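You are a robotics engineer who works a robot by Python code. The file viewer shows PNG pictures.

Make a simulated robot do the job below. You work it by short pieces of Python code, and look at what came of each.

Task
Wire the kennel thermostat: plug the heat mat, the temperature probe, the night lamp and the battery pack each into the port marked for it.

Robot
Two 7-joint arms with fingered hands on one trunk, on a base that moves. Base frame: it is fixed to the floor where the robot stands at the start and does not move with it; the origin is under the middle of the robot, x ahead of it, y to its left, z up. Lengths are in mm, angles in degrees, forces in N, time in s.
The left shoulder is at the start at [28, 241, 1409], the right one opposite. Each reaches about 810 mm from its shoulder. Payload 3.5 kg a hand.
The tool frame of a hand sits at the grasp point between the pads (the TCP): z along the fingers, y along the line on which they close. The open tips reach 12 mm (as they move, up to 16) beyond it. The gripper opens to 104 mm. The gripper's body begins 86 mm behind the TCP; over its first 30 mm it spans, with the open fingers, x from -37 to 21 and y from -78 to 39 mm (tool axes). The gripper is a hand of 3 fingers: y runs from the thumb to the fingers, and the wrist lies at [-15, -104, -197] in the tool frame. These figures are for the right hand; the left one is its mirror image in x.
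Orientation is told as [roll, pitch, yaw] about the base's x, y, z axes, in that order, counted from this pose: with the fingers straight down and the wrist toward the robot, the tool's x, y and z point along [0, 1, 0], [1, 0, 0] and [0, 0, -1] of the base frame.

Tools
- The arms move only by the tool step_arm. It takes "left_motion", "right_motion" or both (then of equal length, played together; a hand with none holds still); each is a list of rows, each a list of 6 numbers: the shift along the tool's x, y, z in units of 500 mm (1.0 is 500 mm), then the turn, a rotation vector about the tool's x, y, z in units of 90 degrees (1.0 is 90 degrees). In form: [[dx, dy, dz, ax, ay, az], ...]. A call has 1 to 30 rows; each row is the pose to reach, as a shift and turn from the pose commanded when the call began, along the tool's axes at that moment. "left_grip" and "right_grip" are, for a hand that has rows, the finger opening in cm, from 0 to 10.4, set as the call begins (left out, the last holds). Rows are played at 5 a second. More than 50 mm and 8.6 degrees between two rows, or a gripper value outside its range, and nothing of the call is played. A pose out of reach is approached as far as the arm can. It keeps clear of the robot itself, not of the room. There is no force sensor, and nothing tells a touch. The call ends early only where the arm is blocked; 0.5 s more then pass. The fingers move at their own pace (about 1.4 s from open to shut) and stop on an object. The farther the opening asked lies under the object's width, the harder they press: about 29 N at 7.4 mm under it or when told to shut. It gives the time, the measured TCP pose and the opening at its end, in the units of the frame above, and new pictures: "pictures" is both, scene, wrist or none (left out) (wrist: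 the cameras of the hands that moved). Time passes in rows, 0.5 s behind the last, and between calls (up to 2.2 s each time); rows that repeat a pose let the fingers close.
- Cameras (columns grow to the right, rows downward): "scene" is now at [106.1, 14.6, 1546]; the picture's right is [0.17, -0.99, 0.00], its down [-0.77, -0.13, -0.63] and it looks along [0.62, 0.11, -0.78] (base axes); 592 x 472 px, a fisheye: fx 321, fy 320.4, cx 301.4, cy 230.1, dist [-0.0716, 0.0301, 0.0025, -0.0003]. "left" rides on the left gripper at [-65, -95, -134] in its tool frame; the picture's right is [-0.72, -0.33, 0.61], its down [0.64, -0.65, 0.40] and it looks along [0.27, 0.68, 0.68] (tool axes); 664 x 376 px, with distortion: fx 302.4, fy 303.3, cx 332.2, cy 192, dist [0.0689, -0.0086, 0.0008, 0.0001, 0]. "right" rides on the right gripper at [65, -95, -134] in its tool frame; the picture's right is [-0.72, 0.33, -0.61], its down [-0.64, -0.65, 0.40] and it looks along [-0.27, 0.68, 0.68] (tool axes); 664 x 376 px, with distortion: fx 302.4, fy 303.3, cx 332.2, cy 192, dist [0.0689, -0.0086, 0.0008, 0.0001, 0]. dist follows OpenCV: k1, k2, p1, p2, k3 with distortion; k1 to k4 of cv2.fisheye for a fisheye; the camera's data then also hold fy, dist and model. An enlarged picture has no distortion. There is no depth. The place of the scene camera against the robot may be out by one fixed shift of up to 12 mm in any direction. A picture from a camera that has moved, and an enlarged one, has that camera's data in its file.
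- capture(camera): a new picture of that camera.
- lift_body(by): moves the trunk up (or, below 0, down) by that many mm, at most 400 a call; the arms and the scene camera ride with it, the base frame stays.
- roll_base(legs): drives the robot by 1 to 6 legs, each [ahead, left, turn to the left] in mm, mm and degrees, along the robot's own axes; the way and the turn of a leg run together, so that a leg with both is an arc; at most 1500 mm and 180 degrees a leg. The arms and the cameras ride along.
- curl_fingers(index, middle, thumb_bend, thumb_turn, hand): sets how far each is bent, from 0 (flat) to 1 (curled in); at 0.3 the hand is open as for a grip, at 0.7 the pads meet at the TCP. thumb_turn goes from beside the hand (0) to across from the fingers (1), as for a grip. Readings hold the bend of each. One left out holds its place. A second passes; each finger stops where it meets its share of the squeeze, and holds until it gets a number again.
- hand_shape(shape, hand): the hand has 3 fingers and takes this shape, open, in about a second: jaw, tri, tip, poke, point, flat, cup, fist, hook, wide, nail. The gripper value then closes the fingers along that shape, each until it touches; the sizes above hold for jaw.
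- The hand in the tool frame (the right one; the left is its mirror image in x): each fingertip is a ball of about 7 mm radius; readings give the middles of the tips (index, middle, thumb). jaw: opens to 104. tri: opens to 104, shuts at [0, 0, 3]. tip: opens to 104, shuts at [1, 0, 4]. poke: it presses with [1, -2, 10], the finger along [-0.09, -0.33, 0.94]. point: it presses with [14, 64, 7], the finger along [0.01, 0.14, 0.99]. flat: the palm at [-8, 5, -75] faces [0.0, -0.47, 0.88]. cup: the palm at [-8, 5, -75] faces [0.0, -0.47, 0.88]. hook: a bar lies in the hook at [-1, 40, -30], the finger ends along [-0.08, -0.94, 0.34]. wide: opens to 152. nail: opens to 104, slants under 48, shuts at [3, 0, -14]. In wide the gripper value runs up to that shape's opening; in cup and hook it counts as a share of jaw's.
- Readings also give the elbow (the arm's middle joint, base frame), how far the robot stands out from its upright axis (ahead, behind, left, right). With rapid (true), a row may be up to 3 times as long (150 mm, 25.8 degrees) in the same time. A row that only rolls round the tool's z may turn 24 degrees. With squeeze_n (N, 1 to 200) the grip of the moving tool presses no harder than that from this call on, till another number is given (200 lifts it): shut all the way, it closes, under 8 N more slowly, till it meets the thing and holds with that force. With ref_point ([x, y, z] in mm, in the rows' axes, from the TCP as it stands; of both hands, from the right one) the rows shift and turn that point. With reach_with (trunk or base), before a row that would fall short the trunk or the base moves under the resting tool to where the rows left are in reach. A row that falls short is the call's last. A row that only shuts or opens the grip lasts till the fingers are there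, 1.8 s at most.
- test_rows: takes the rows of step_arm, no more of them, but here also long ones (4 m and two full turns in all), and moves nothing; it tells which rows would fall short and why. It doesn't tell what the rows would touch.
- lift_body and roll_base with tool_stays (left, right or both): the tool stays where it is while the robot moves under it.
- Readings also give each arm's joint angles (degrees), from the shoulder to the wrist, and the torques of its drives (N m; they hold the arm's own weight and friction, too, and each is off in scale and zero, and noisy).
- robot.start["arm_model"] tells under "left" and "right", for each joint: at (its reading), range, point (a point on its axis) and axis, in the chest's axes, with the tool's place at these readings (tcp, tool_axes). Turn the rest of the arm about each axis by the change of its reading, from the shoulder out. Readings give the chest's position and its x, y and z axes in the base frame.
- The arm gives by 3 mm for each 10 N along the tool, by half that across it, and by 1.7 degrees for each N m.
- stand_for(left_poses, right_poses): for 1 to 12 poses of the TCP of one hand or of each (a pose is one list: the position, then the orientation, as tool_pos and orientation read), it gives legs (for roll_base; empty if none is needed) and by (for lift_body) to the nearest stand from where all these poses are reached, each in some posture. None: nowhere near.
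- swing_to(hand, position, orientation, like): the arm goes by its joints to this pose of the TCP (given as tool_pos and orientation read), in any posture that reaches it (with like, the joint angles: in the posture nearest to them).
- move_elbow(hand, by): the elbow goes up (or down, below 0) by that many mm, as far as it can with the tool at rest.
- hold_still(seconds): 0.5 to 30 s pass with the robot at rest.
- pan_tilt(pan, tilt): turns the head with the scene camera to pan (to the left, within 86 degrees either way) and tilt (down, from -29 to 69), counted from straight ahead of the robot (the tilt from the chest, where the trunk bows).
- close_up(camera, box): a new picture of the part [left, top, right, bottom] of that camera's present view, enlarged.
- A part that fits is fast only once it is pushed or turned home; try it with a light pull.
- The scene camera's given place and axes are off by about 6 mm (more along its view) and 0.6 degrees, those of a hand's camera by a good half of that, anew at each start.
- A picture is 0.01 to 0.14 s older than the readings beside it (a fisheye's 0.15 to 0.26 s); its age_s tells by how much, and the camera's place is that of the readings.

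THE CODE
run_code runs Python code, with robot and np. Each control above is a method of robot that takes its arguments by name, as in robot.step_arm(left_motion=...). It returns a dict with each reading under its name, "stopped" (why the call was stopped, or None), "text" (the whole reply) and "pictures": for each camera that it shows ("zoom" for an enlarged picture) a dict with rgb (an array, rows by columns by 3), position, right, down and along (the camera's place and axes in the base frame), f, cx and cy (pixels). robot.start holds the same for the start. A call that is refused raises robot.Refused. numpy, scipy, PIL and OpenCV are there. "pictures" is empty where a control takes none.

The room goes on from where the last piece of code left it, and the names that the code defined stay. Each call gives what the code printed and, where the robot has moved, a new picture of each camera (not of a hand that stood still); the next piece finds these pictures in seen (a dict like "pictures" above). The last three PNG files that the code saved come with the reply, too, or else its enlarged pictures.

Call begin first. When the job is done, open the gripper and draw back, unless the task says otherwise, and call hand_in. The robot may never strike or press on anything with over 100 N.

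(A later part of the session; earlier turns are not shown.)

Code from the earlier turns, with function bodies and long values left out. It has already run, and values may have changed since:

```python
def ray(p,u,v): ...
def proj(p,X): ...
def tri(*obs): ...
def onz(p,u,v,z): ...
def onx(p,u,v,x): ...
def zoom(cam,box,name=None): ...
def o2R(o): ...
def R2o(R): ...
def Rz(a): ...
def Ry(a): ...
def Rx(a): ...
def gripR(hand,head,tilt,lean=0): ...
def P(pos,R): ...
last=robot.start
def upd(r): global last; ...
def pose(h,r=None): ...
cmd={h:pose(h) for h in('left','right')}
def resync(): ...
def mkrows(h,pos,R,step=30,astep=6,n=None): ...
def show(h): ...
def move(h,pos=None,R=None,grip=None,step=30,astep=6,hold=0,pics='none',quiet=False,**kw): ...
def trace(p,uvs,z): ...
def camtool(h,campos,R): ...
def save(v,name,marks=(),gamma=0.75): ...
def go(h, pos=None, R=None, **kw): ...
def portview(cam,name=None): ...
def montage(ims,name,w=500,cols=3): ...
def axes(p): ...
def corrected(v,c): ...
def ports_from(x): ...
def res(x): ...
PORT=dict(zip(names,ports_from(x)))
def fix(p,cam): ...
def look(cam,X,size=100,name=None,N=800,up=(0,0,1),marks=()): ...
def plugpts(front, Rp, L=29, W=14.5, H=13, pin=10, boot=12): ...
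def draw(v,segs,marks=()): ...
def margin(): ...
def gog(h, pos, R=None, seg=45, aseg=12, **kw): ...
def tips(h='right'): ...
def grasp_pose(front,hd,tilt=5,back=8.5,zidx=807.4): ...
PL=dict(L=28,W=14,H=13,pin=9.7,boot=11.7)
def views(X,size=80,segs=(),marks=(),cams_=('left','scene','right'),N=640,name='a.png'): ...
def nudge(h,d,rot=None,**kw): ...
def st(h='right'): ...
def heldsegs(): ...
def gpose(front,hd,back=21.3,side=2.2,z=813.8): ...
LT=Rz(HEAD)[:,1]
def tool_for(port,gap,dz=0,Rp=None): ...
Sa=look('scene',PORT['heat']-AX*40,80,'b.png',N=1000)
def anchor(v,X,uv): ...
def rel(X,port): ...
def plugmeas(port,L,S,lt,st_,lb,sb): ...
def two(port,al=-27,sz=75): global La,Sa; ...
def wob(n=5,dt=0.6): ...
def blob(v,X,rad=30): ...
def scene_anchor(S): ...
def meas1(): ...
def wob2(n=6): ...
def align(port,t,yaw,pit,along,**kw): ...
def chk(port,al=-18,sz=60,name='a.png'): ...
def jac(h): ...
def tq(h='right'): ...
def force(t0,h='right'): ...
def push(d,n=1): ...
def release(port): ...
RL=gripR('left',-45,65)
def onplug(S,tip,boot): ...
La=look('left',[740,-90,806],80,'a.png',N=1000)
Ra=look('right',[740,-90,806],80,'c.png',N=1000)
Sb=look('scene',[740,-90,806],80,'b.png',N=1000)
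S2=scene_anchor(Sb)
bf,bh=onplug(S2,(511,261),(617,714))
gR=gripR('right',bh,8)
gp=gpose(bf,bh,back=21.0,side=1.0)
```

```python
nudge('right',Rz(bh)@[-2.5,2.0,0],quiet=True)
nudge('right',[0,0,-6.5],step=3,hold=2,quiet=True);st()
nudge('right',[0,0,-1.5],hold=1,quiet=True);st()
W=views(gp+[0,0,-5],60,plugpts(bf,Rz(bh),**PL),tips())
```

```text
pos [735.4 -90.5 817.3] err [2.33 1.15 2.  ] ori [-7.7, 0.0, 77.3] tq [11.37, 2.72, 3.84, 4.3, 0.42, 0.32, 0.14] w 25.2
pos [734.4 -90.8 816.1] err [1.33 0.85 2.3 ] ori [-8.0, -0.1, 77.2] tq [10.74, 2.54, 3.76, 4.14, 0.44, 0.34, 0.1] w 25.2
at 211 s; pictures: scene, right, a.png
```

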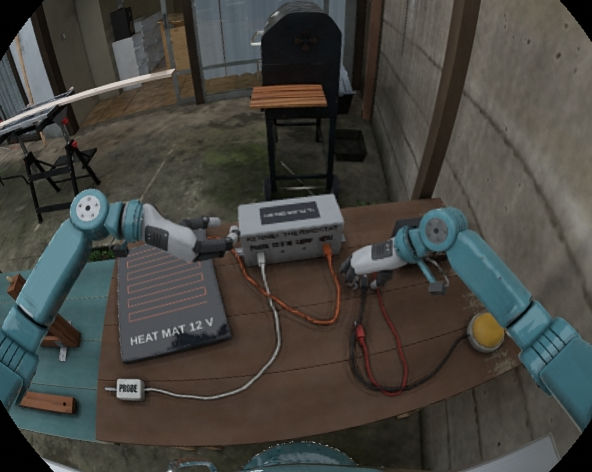

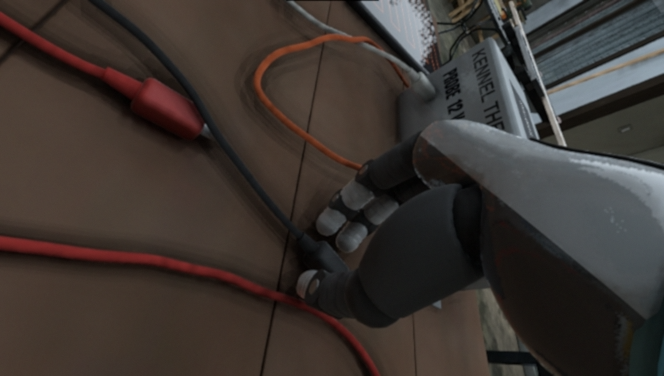

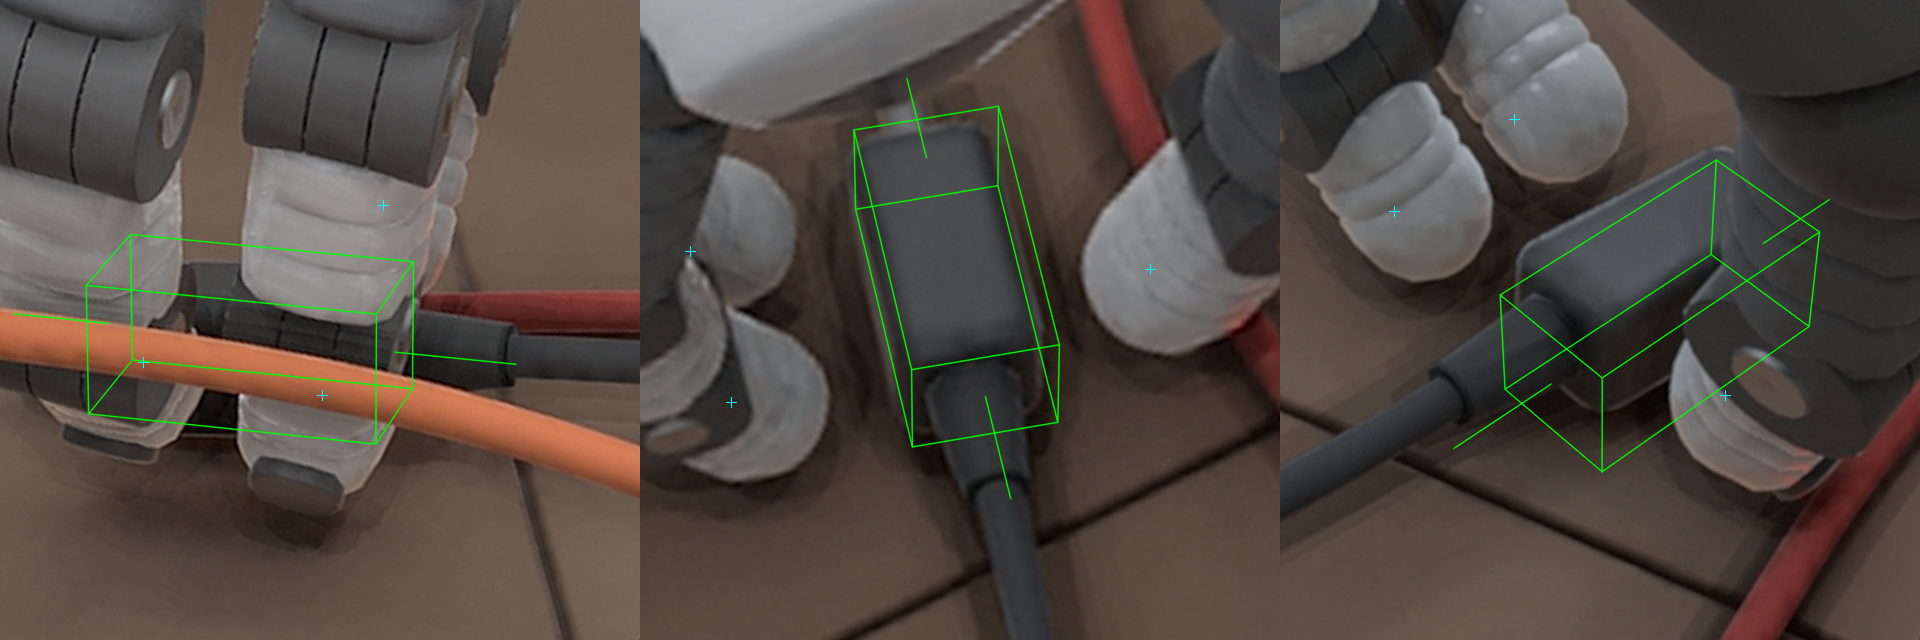

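```python
nudge('right',[0,0,-1.3],hold=1,quiet=True);st()
nudge('right',[0,0,0],grip=1.6,hold=3,quiet=True);st()
nudge('right',[0,0,0],grip=0.0,hold=5,quiet=True,squeeze_n=20);st()
print(last['right_fingertips'])
p,R=pose('right');Fh=R.T@(bf-p);Rh=R.T@Rz(bh);print(Fh)
nudge('right',[0,0,40],step=6,hold=1,quiet=True);st();print(margin())
W=views(cmd['right'][0]+[3,0,-5],70,heldsegs(),tips())
```

```text
pos [735.2 -90.4 813.6] err [2.13 1.25 1.1 ] ori [-7.7, 0.0, 77.1] tq [10.82, 2.47, 3.6, 4.03, 0.43, 0.36, 0.07] w 25.2
pos [735.1 -90.4 813.6] err [2.03 1.25 1.1 ] ori [-7.7, 0.0, 77.1] tq [11.13, 2.83, 3.69, 4.07, 0.45, 0.31, 0.1] w 15.1
pos [735.1 -90.4 813.6] err [2.03 1.25 1.1 ] ori [-7.7, 0.0, 77.1] tq [11.07, 2.84, 3.76, 4.22, 0.45, 0.29, 0.1] w 11.0
[[5.9, 11.3, 3.0], [-10.3, 11.5, 4.0], [1.3, -11.7, 1.3]]
[-20.59  -4.54  10.55]
pos [732.6 -90.  854.3] err [-0.47  1.65  1.8 ] ori [-8.0, 0.0, 77.2] tq [11.73, 2.72, 3.82, 4.1, 0.39, 0.29, 0.14] w 11.0
58.80000000000001
at 217 s; pictures: scene, right, a.png
```

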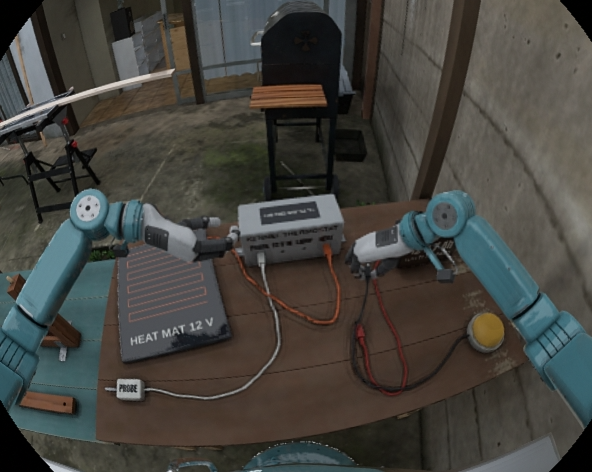

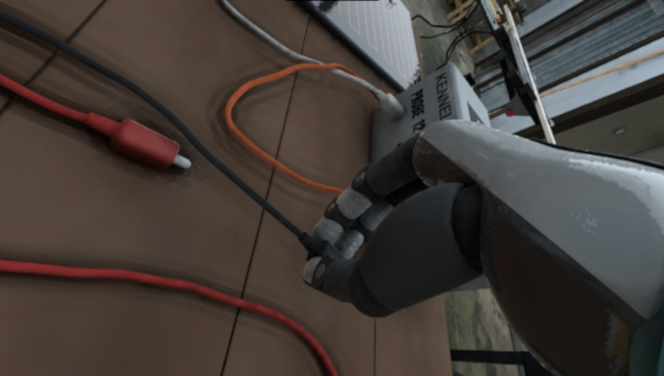

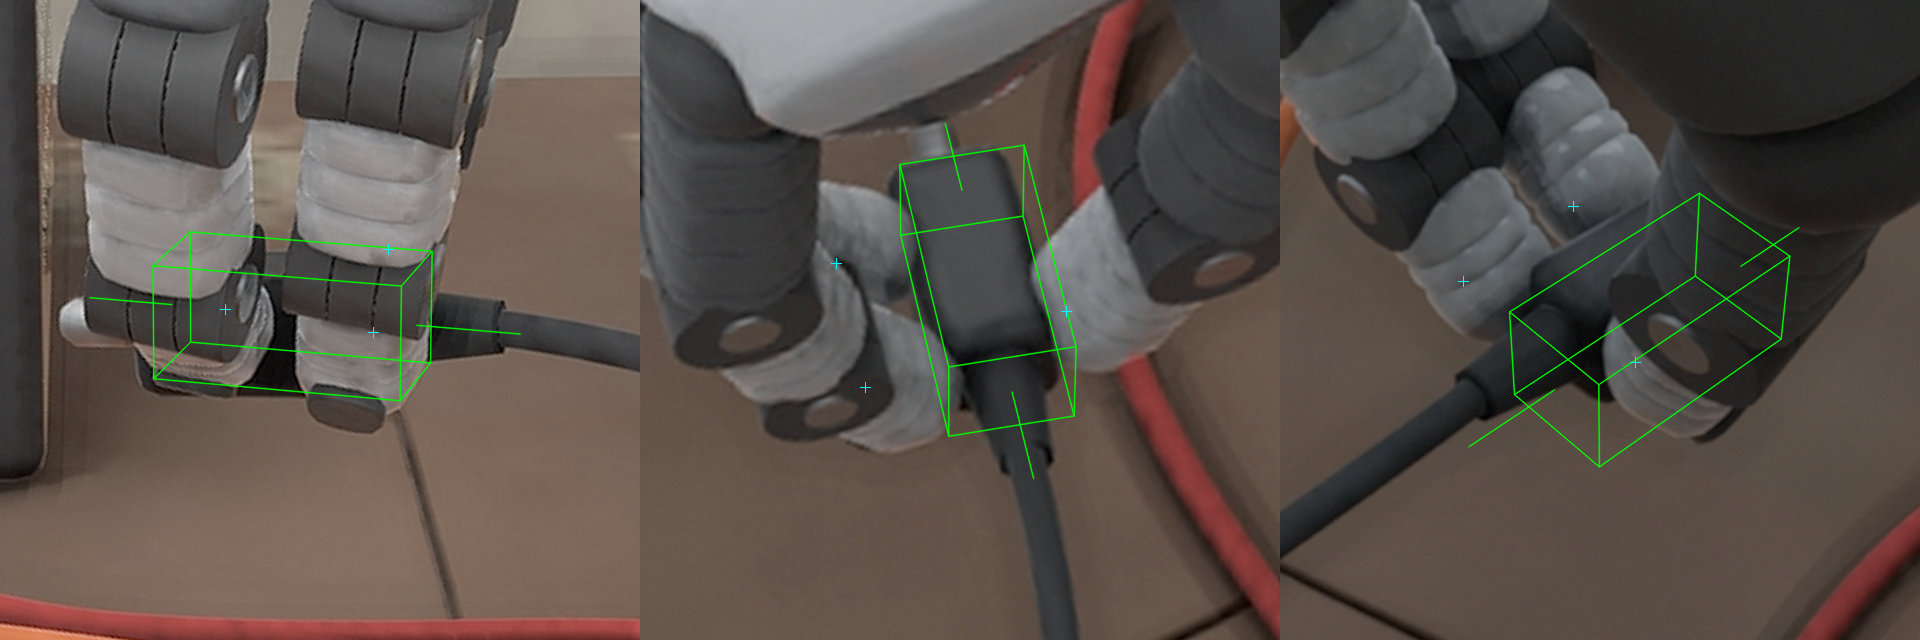

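```python
CUR='lamp';Rh=Rh@Ry(4);Fh=np.array([-22,-2.0,11])
tp,tR=tool_for('lamp',17);print(tp,R2o(tR))
gog('right',[735,-70,910],step=8,astep=1.5)
gog('right',[738,15,915],tR,step=8,astep=1.5)
gog('right',tp,tR,step=6,astep=1.5)
go('left',camtool('left',[738,335,975],RL),RL)
upd(robot.hold_still(seconds=1.0));st();print(last['right_fingertips'])
two('lamp',-32,85)
```

```text
[769.74  22.19 845.6 ] [-11.7   -0.02  96.07]
right [736.6, -70.5, 908.5] [-7.7, 0.1, 77.1] w 11.2 J [42.3, 30.5, -33.7, 97.8, 64.5, -78.1, -42.7] elb [471.7, -307.5, 1026.5] out [547.0, 240.0, 487.0, 456.0]
  err [ 1.6 -0.5 -1.5] 0.45
  wall margin 65
right [737.2, 14.8, 915.3] [-12.1, 0.3, 96.2] w 10.5 J [49.8, 20.1, -41.4, 90.3, 66.6, -80.0, -56.2] elb [513.0, -255.4, 1033.5] out [547.0, 240.0, 487.0, 401.0]
  err [-0.8 -0.2  0.3] 0.53
  wall margin 120
right [768.9, 22.1, 845.0] [-11.6, -0.4, 96.4] w 10.1 J [49.6, 14.3, -42.9, 71.1, 66.6, -71.8, -69.6] elb [515.1, -223.9, 1024.7] out [576.0, 240.0, 487.0, 372.0]
  err [-0.84 -0.09 -0.6 ] 0.51
  wall margin 149
left [774.0, 162.0, 976.5] [64.9, -0.1, -135.1] w 29.7 J [44.1, 33.6, -35.4, 86.2, 108.2, -65.1, -140.4] elb [472.5, 463.5, 1035.7] out [575.0, 240.0, 470.0, 372.0]
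  err [-2.12 -0.53 -0.78] 0.17
pos [768.8  22.1 845.1] err [-0.94 -0.09 -0.5 ] ori [-11.7, -0.3, 96.4] tq [13.62, -0.29, 3.33, 4.29, 0.52, 0.26, 0.11] w 10.1
[[3.7, 10.6, 2.4], [-11.2, 12.2, 3.5], [0.2, -13.1, 3.2]]
port in left [125.14 491.81] in scene [423.22 215.41]
at 228 s; pictures: scene, right, left, a.png, b.png
```

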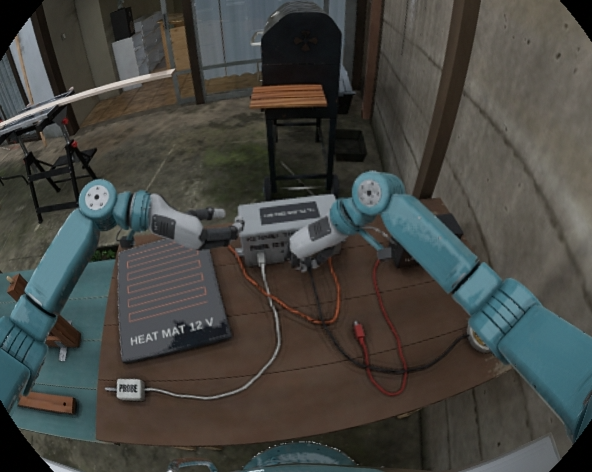

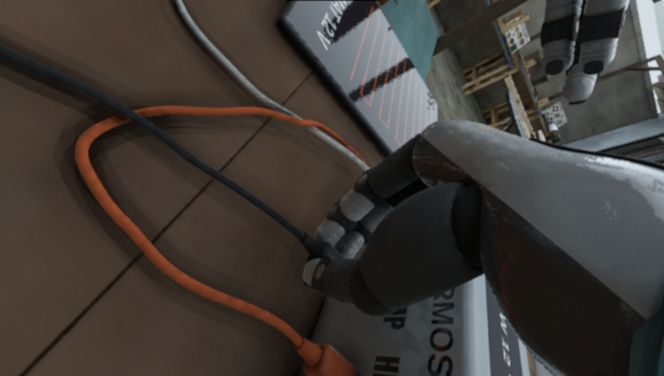

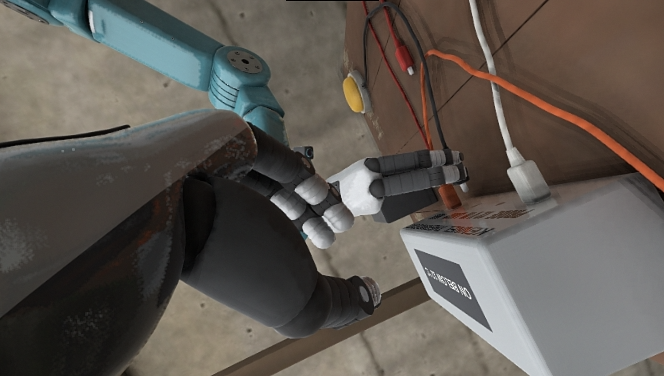

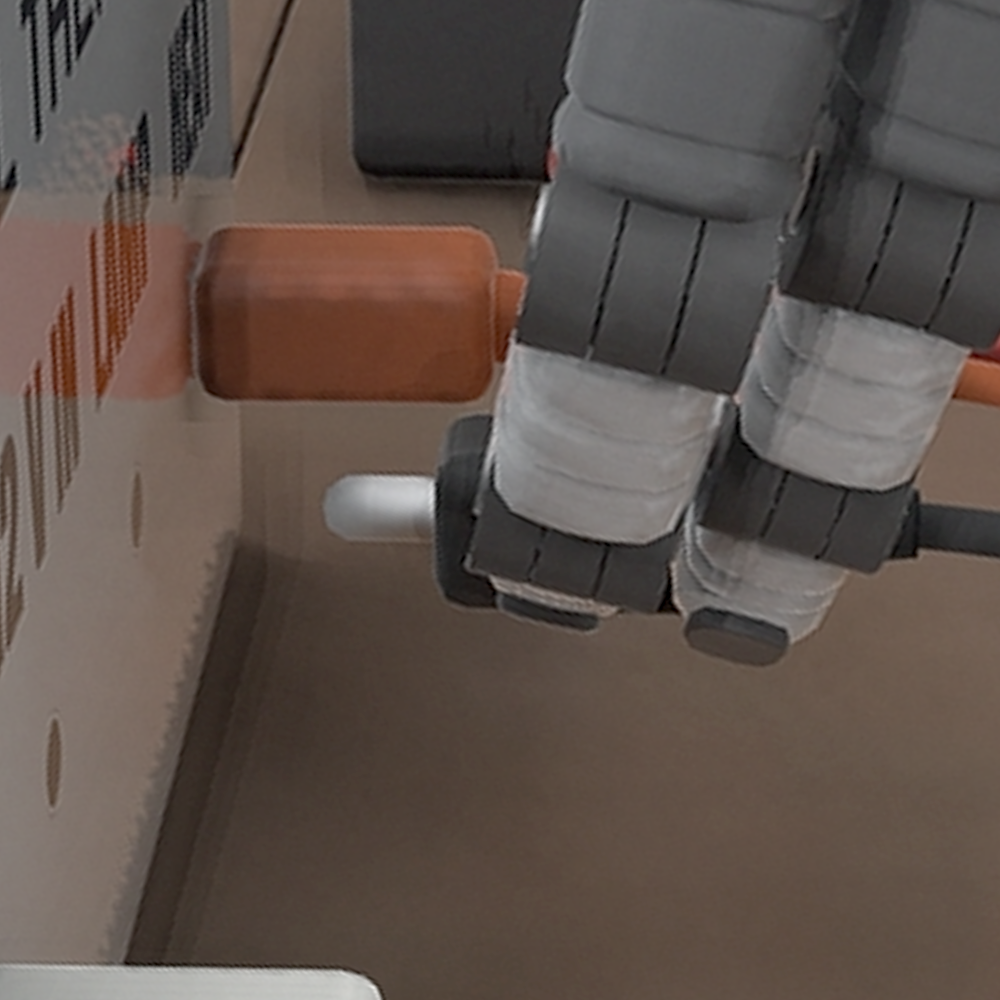

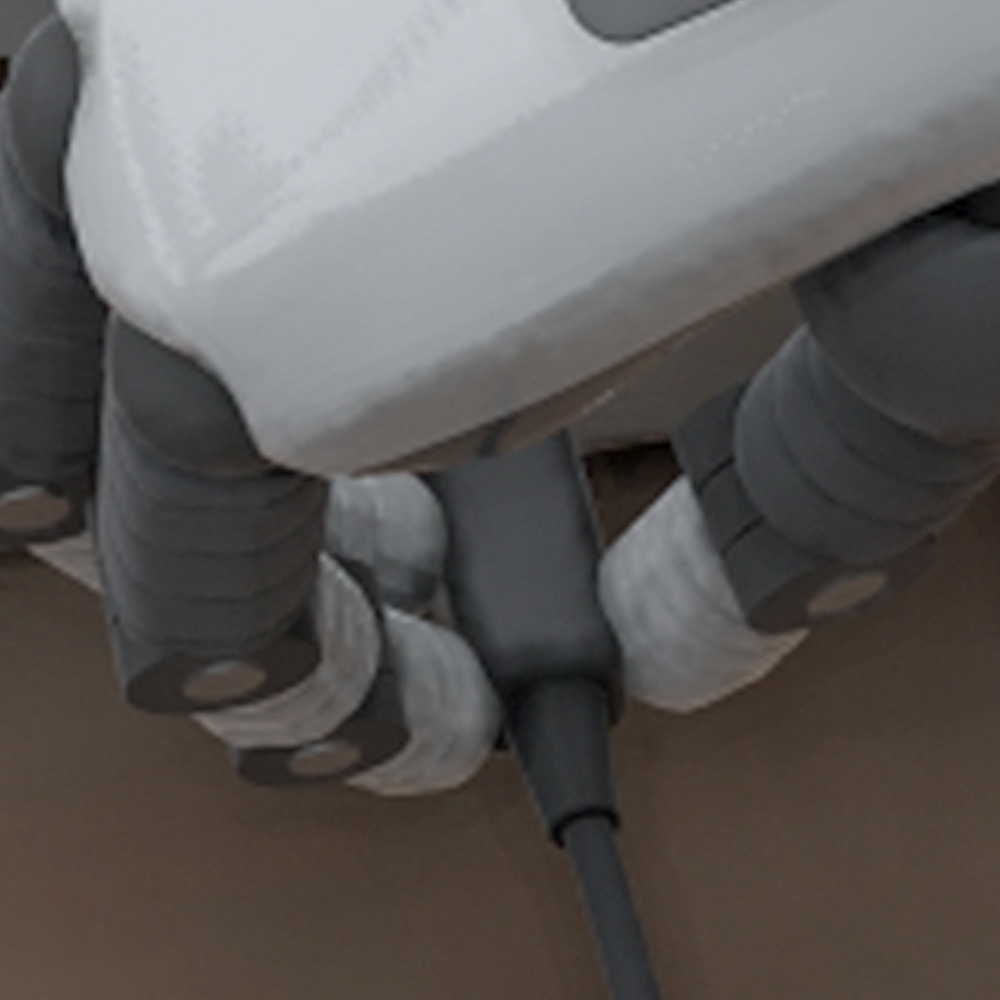

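```python
r=upd(robot.lift_body(by=-100,tool_stays='both'));show('right');show('left');print(margin())
r=upd(robot.roll_base(legs=[[-35,0,0]],tool_stays='both'));show('right');show('left');print(margin())
upd(robot.hold_still(seconds=1));resync();st()
two('lamp',-32,85)
```

```text
right [769.8, 23.4, 845.9] [-11.7, -0.3, 96.4] w 10.1 J [57.1, 18.2, -39.4, 90.7, 67.1, -83.8, -53.8] elb [549.9, -247.0, 941.6] out [577.0, 240.0, 500.0, 391.0]
left [776.1, 163.2, 977.7] [64.9, -0.1, -135.0] w 29.7 J [54.4, 40.1, -33.3, 101.8, 108.8, -64.7, -122.5] elb [505.2, 495.3, 973.6] out [577.0, 240.0, 500.0, 391.0]
129.8
right [770.5, 22.8, 846.9] [-11.6, -0.4, 96.4] w 10.2 J [61.6, 15.1, -39.4, 79.7, 68.0, -82.8, -59.7] elb [534.0, -231.9, 956.8] out [612.0, 240.0, 480.0, 376.0]
left [777.4, 163.2, 976.7] [64.9, -0.1, -135.1] w 29.7 J [58.8, 35.5, -34.2, 91.7, 108.8, -68.2, -126.5] elb [491.4, 473.5, 976.0] out [612.0, 240.0, 480.0, 376.0]
146.60000000000002
pos [770.2  22.8 847.2] err [0. 0. 0.] ori [-11.6, -0.3, 96.3] tq [14.28, -0.46, 3.73, 3.93, 0.47, 0.35, 0.1] w 10.2
port in left [124.83 492.78] in scene [423.27 239.79]
at 233 s; pictures: scene, a.png, b.png
```

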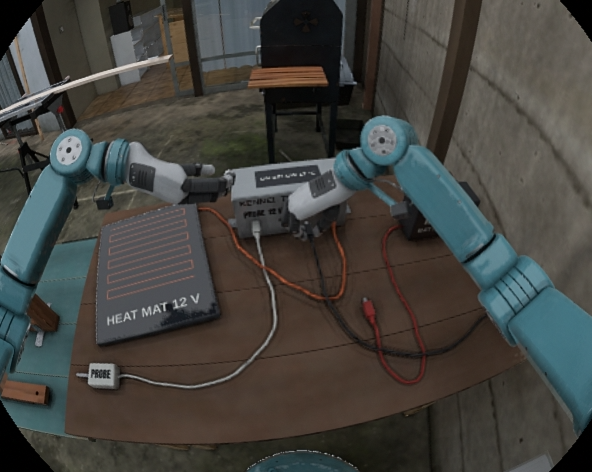

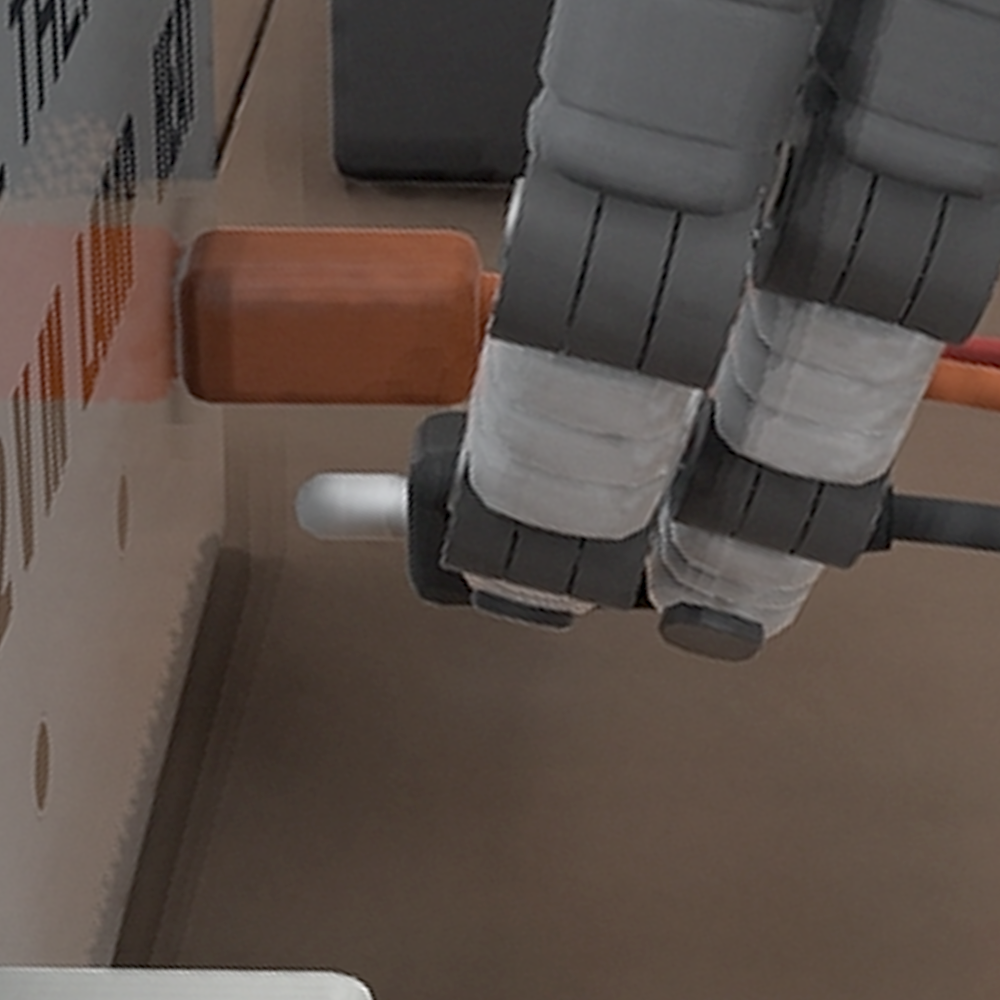

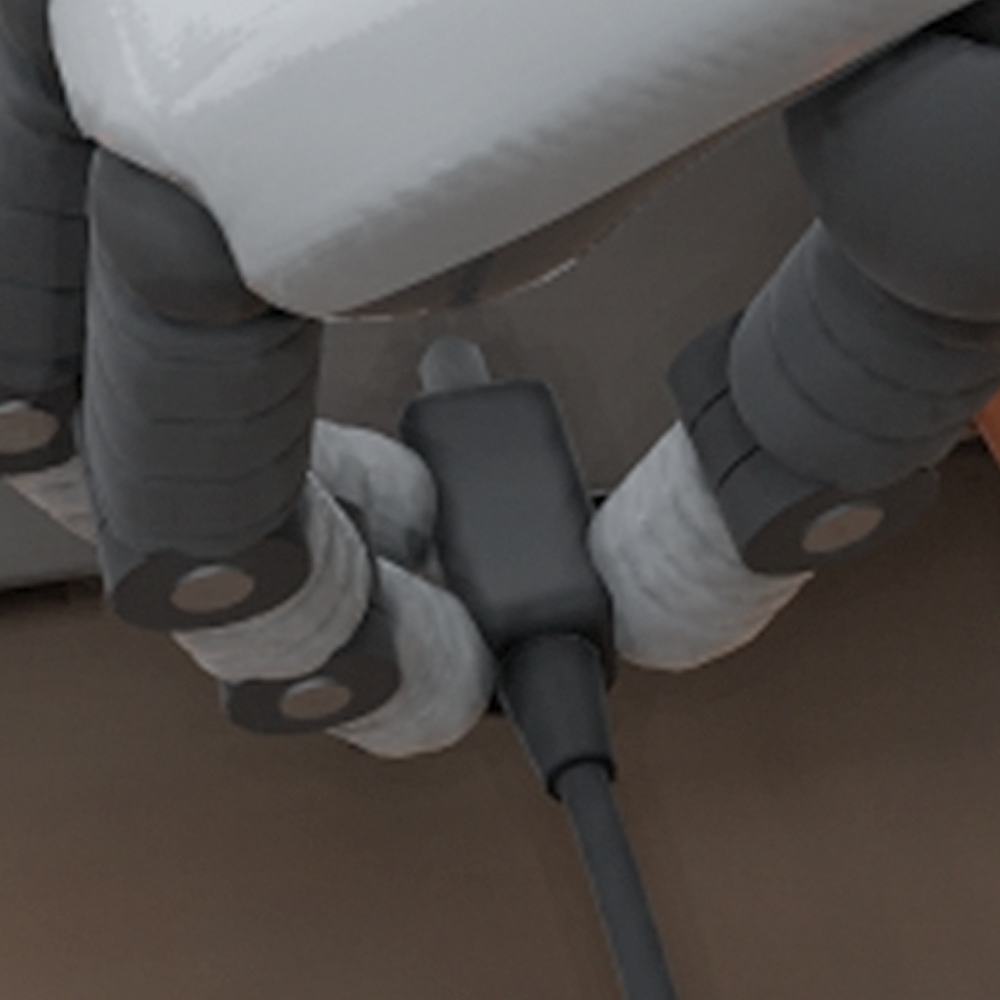

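```python
S2=scene_anchor(Sa);L2=anchor(La,PORT['lamp'],(123,511))
t,b,yw,pt=plugmeas('lamp',L2,S2,(329,506),(453,370),(891,516),(581,779))
align('lamp',t,yw*0.7,pt*0.7,-6.0);st()
upd(robot.hold_still(seconds=0.6))
two('lamp',-22,65)
```

```text
tipc [-17.65   1.03   1.37] [0.1, 0.1] boot [-65.15   0.34   1.1 ] [0.2, 0.2] len 47.5 yaw 0.8 pitch(up) 0.3
shift [11.69 -0.7  -1.24]
pos [781.5  23.  844. ] err [-0.4  -0.4  -1.96] ori [-11.6, -0.2, 95.8] tq [14.15, 0.16, 3.55, 4.16, 0.47, 0.34, 0.11] w 10.2
port in left [163.54 489.14] in scene [431.87 265.86]
at 235 s; pictures: scene, right, a.png, b.png
```

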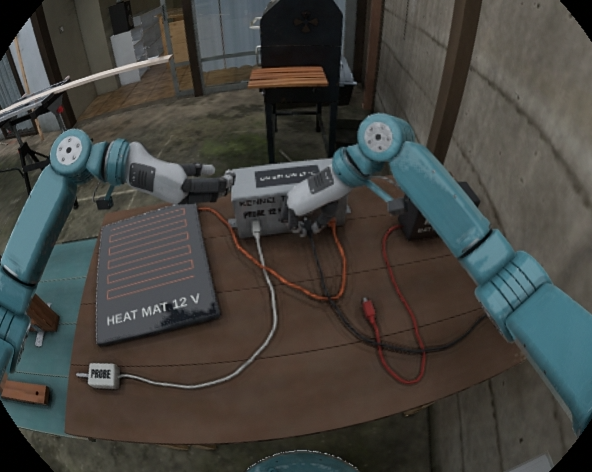

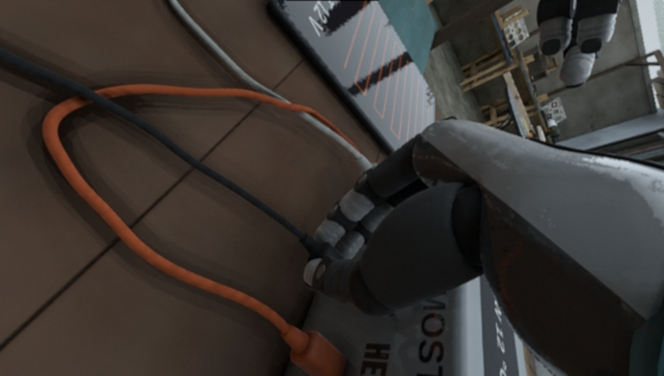

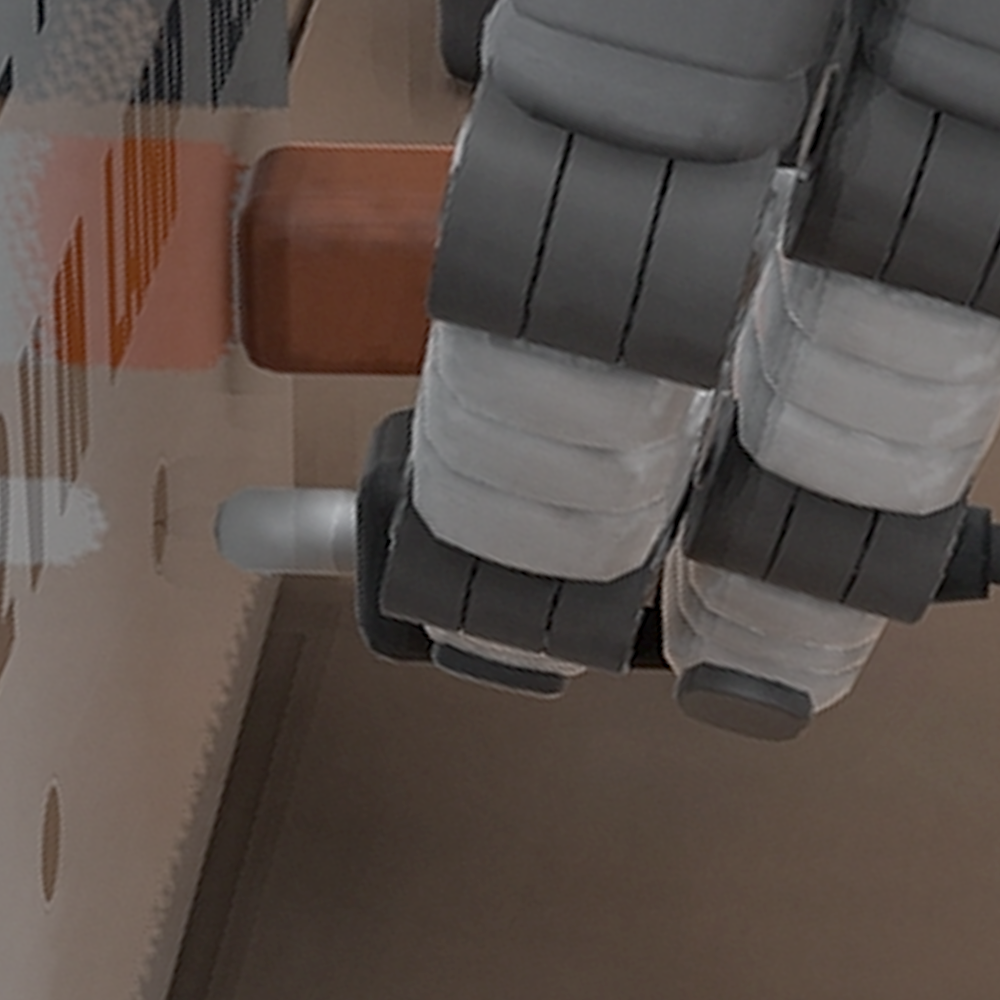

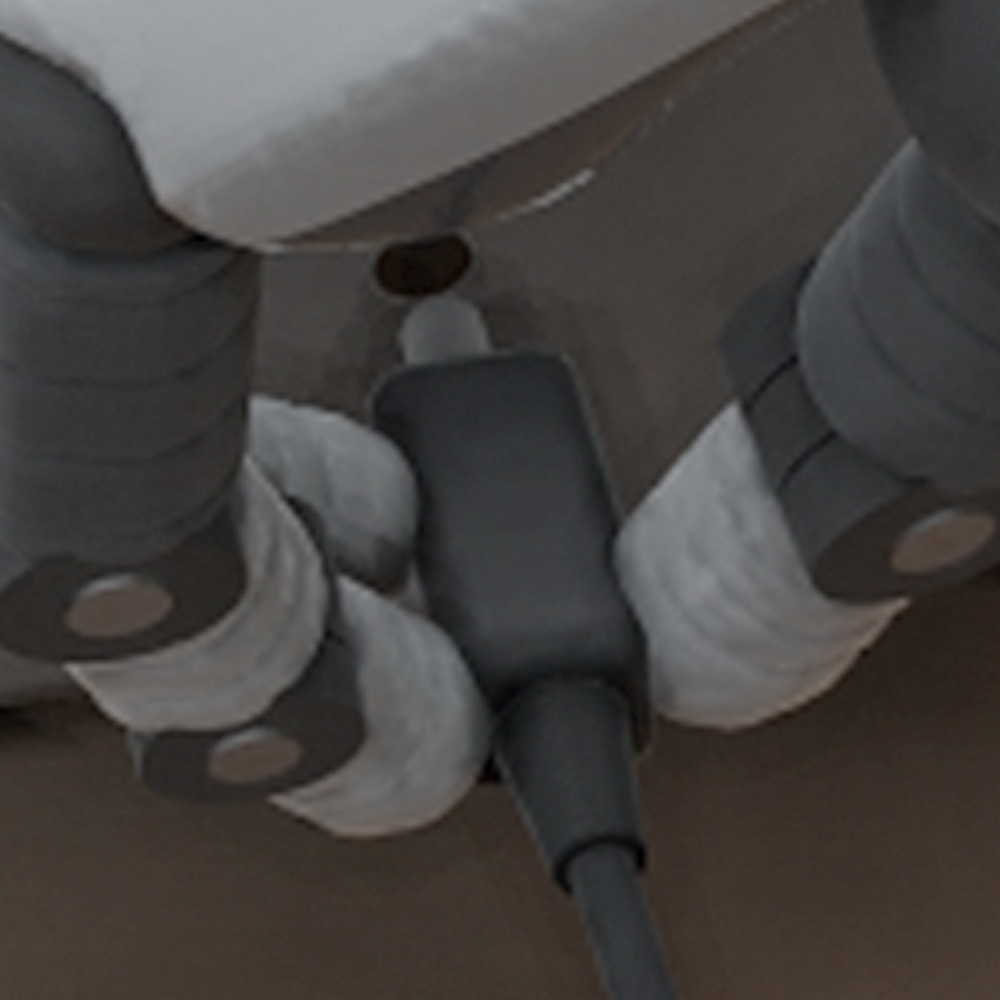

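```python
S2=anchor(Sa,PORT['lamp'],(423,265));L2=anchor(La,PORT['lamp'],(161,518))
t,b,yw,pt=plugmeas('lamp',L2,S2,(257,530),(443,336),(991,553),(600,866))
T0=tq()
align('lamp',t,0,0,-3.5);st();T0=(T0+tq())/2
W=chk('lamp',name='b.png')
push(2,3)
W=chk('lamp')
```

```text
tipc [-6.25 -0.07 -0.63] [0.1, 0.1] boot [-53.98  -0.3   -0.74] [0.1, 0.1] len 47.7 yaw 0.3 pitch(up) 0.1
shift [2.75 0.07 0.63]
pos [783.3  23.7 844.6] err [-1.32 -0.08 -1.99] ori [-11.6, -0.2, 95.8] tq [14.57, -0.27, 3.54, 4.02, 0.49, 0.34, 0.11] w 10.2
cmd -33.5 at [-33.53   0.95   6.32] F [ 1.   -0.6   0.45] w 10.2
cmd -31.5 at [-32.37   1.42   6.32] F [ 2.76 -0.24  0.12] w 10.2
cmd -29.5 at [-30.64   0.73   6.72] F [4.17 0.46 0.02] w 10.6
at 239 s; pictures: scene, right, b.png, a.png
```

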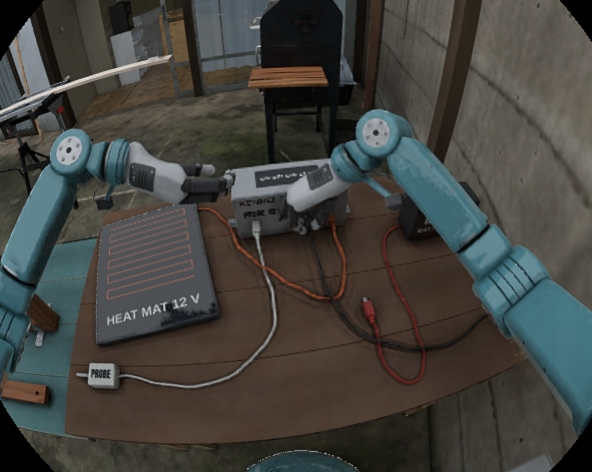

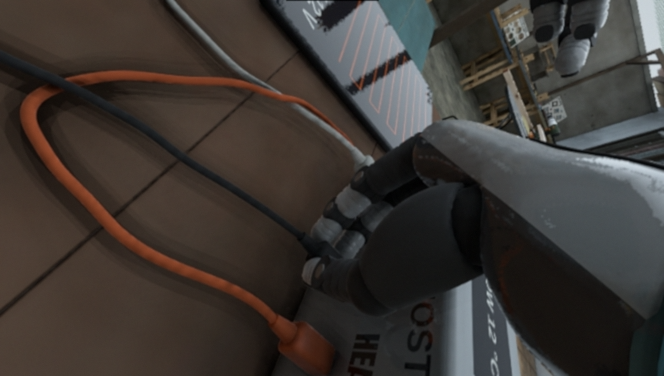

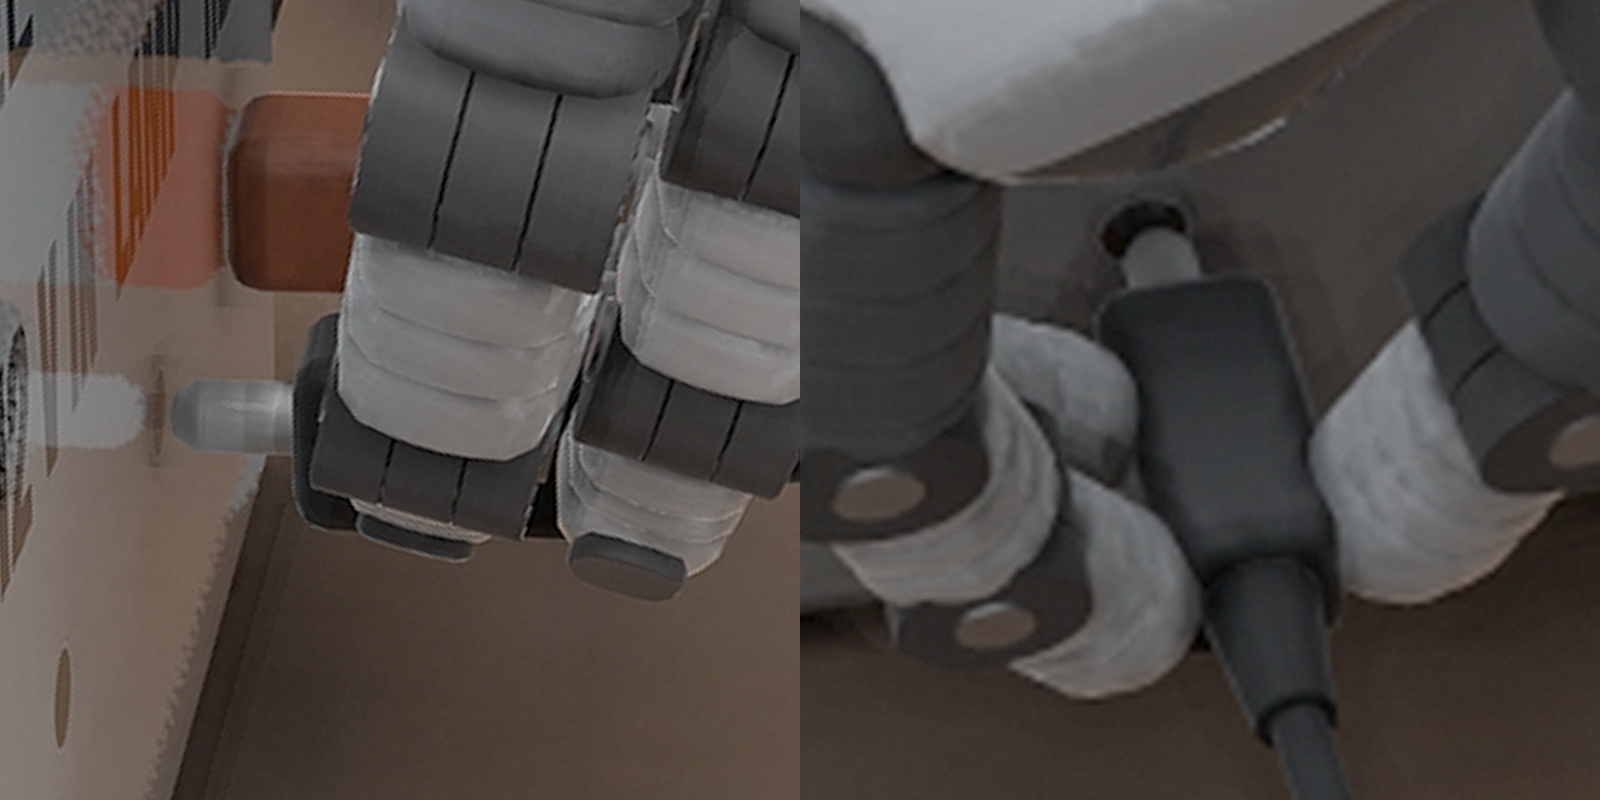

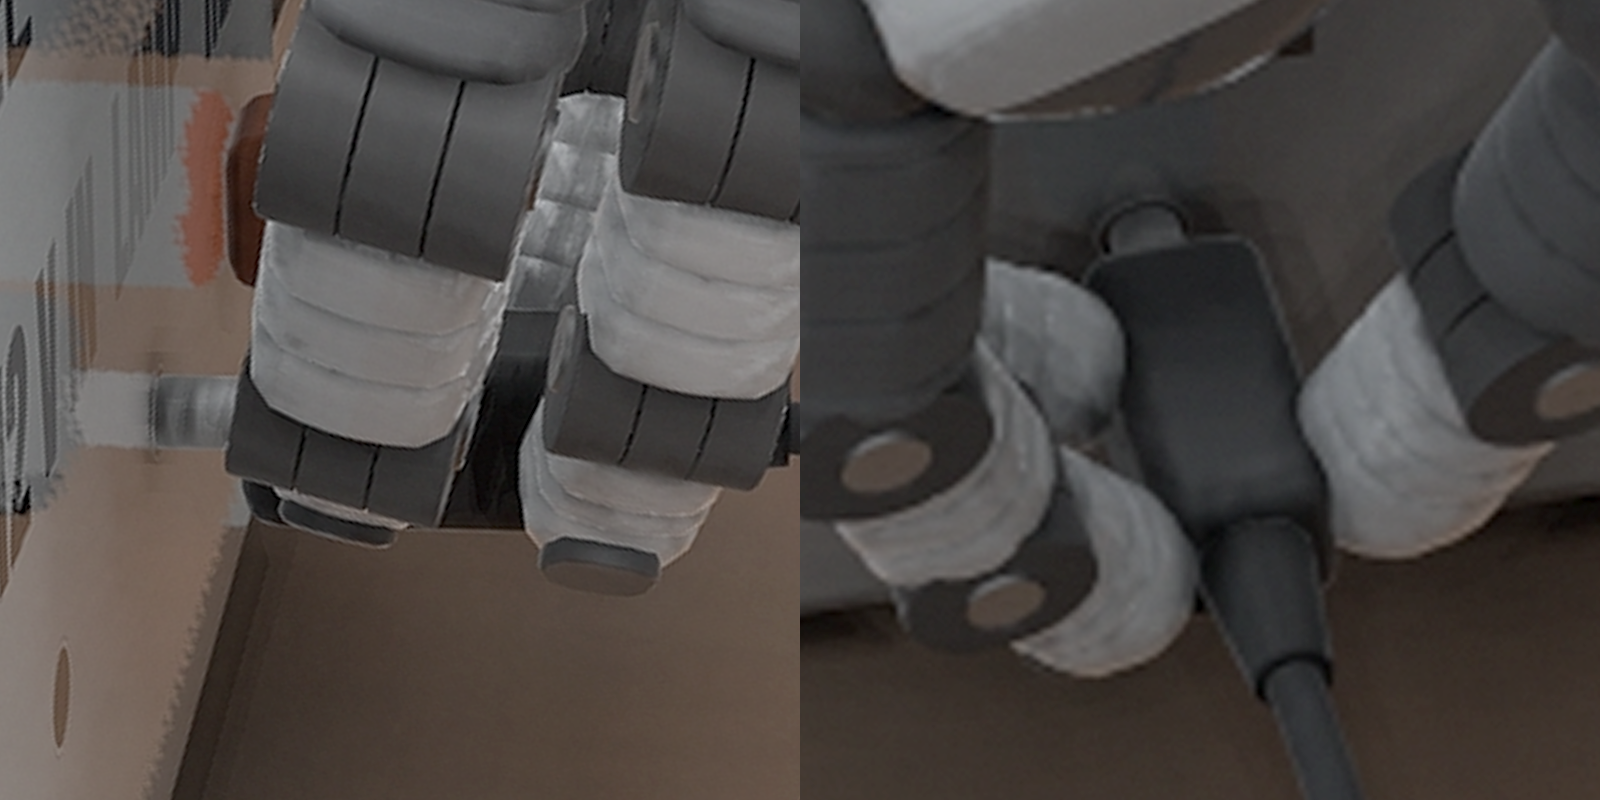

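```python
def pushhome(maxn=9):
    for i in range(maxn):
        push(2 if force(T0)[0]<12 else 1.5)
        if force(T0)[0]>14.5: break
pushhome(8)
W=chk('lamp')
```

```text
cmd -27.5 at [-28.81   0.83   6.02] F [ 5.7  -0.37 -0.03] w 10.7
cmd -25.5 at [-27.52   1.59   6.62] F [ 8.68 -0.07 -0.65] w 10.9
cmd -23.5 at [-26.93  -0.29   6.62] F [ 9.69 -1.01  0.14] w 10.9
cmd -21.5 at [-24.14   2.11   6.32] F [ 8.25  0.04 -0.51] w 11.0
cmd -19.5 at [-22.12   2.19   6.72] F [ 8.28 -0.48 -0.16] w 11.0
cmd -17.5 at [-20.68   1.53   7.12] F [12.73  0.17 -0.51] w 10.9
cmd -16.0 at [-20.92   1.25   6.92] F [15.59  0.34 -0.57] w 11.3
at 244 s; pictures: scene, right, a.png
```

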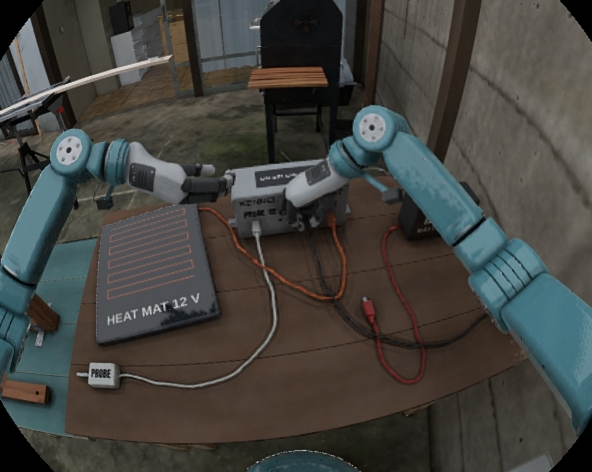

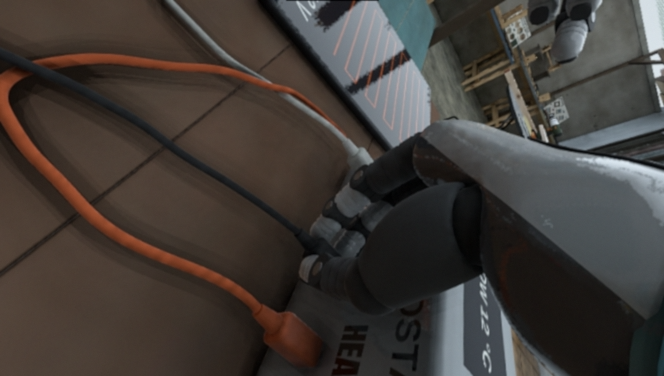

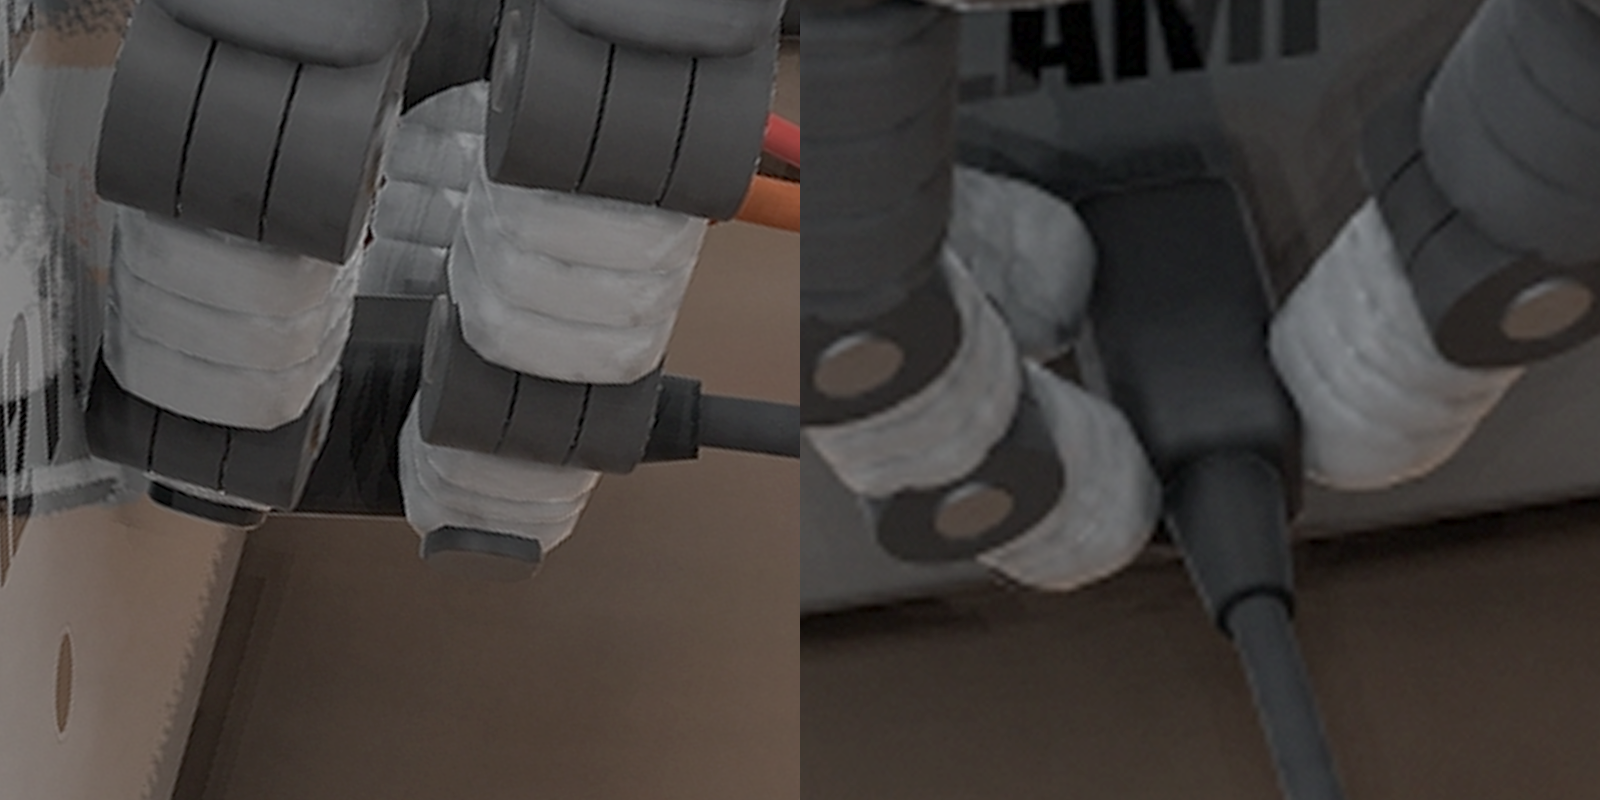

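```python
def pulltest(port):
    push(-4,2)
    for i in range(4):
        if force(T0)[0]<-2: break
        push(-1.2)
    chk(port,name='b.png')
    push(4,2)
    push(-(force(T0)[0]-1.5)/1.7)
pulltest('lamp')
release('lamp')
W=chk('lamp',-20,70)
Sb=look('scene',[630,-70,806],90,'c.png',N=1000)
```

```text
cmd -20.0 at [-21.58   0.72   6.42] F [ 8.95 -0.81  1.65] w 11.5
cmd -24.0 at [-23.58   2.65   6.62] F [ 1.14 -0.36  2.29] w 11.0
cmd -25.2 at [-23.83   2.18   6.72] F [-1.8   0.93  0.51] w 9.9
cmd -26.4 at [-24.88   1.79   6.22] F [-4.21  1.54  0.38] w 10.0
cmd -22.4 at [-22.8   -0.25   5.52] F [ 3.96  0.66 -0.14] w 11.1
cmd -18.4 at [-21.66   1.84   6.12] F [10.    0.14 -1.07] w 11.2
cmd -23.4 at [-21.68   0.73   6.92] F [-1.8  -0.48  0.34] w 9.8
pos [797.3  24.4 845.5] err [ 0.65 -0.72 -1.09] ori [-11.6, -0.3, 95.7] tq [14.97, -0.42, 3.41, 4.08, 0.49, 0.3, 0.1] w 26.1
pos [756.8  17.8 899.3] err [-0.1  -2.87 -2.29] ori [-11.6, -0.3, 95.7] tq [14.69, 0.03, 3.83, 3.24, 0.5, 0.3, 0.1] w 26.1
at 257 s; pictures: scene, right, b.png, a.png, c.png
```

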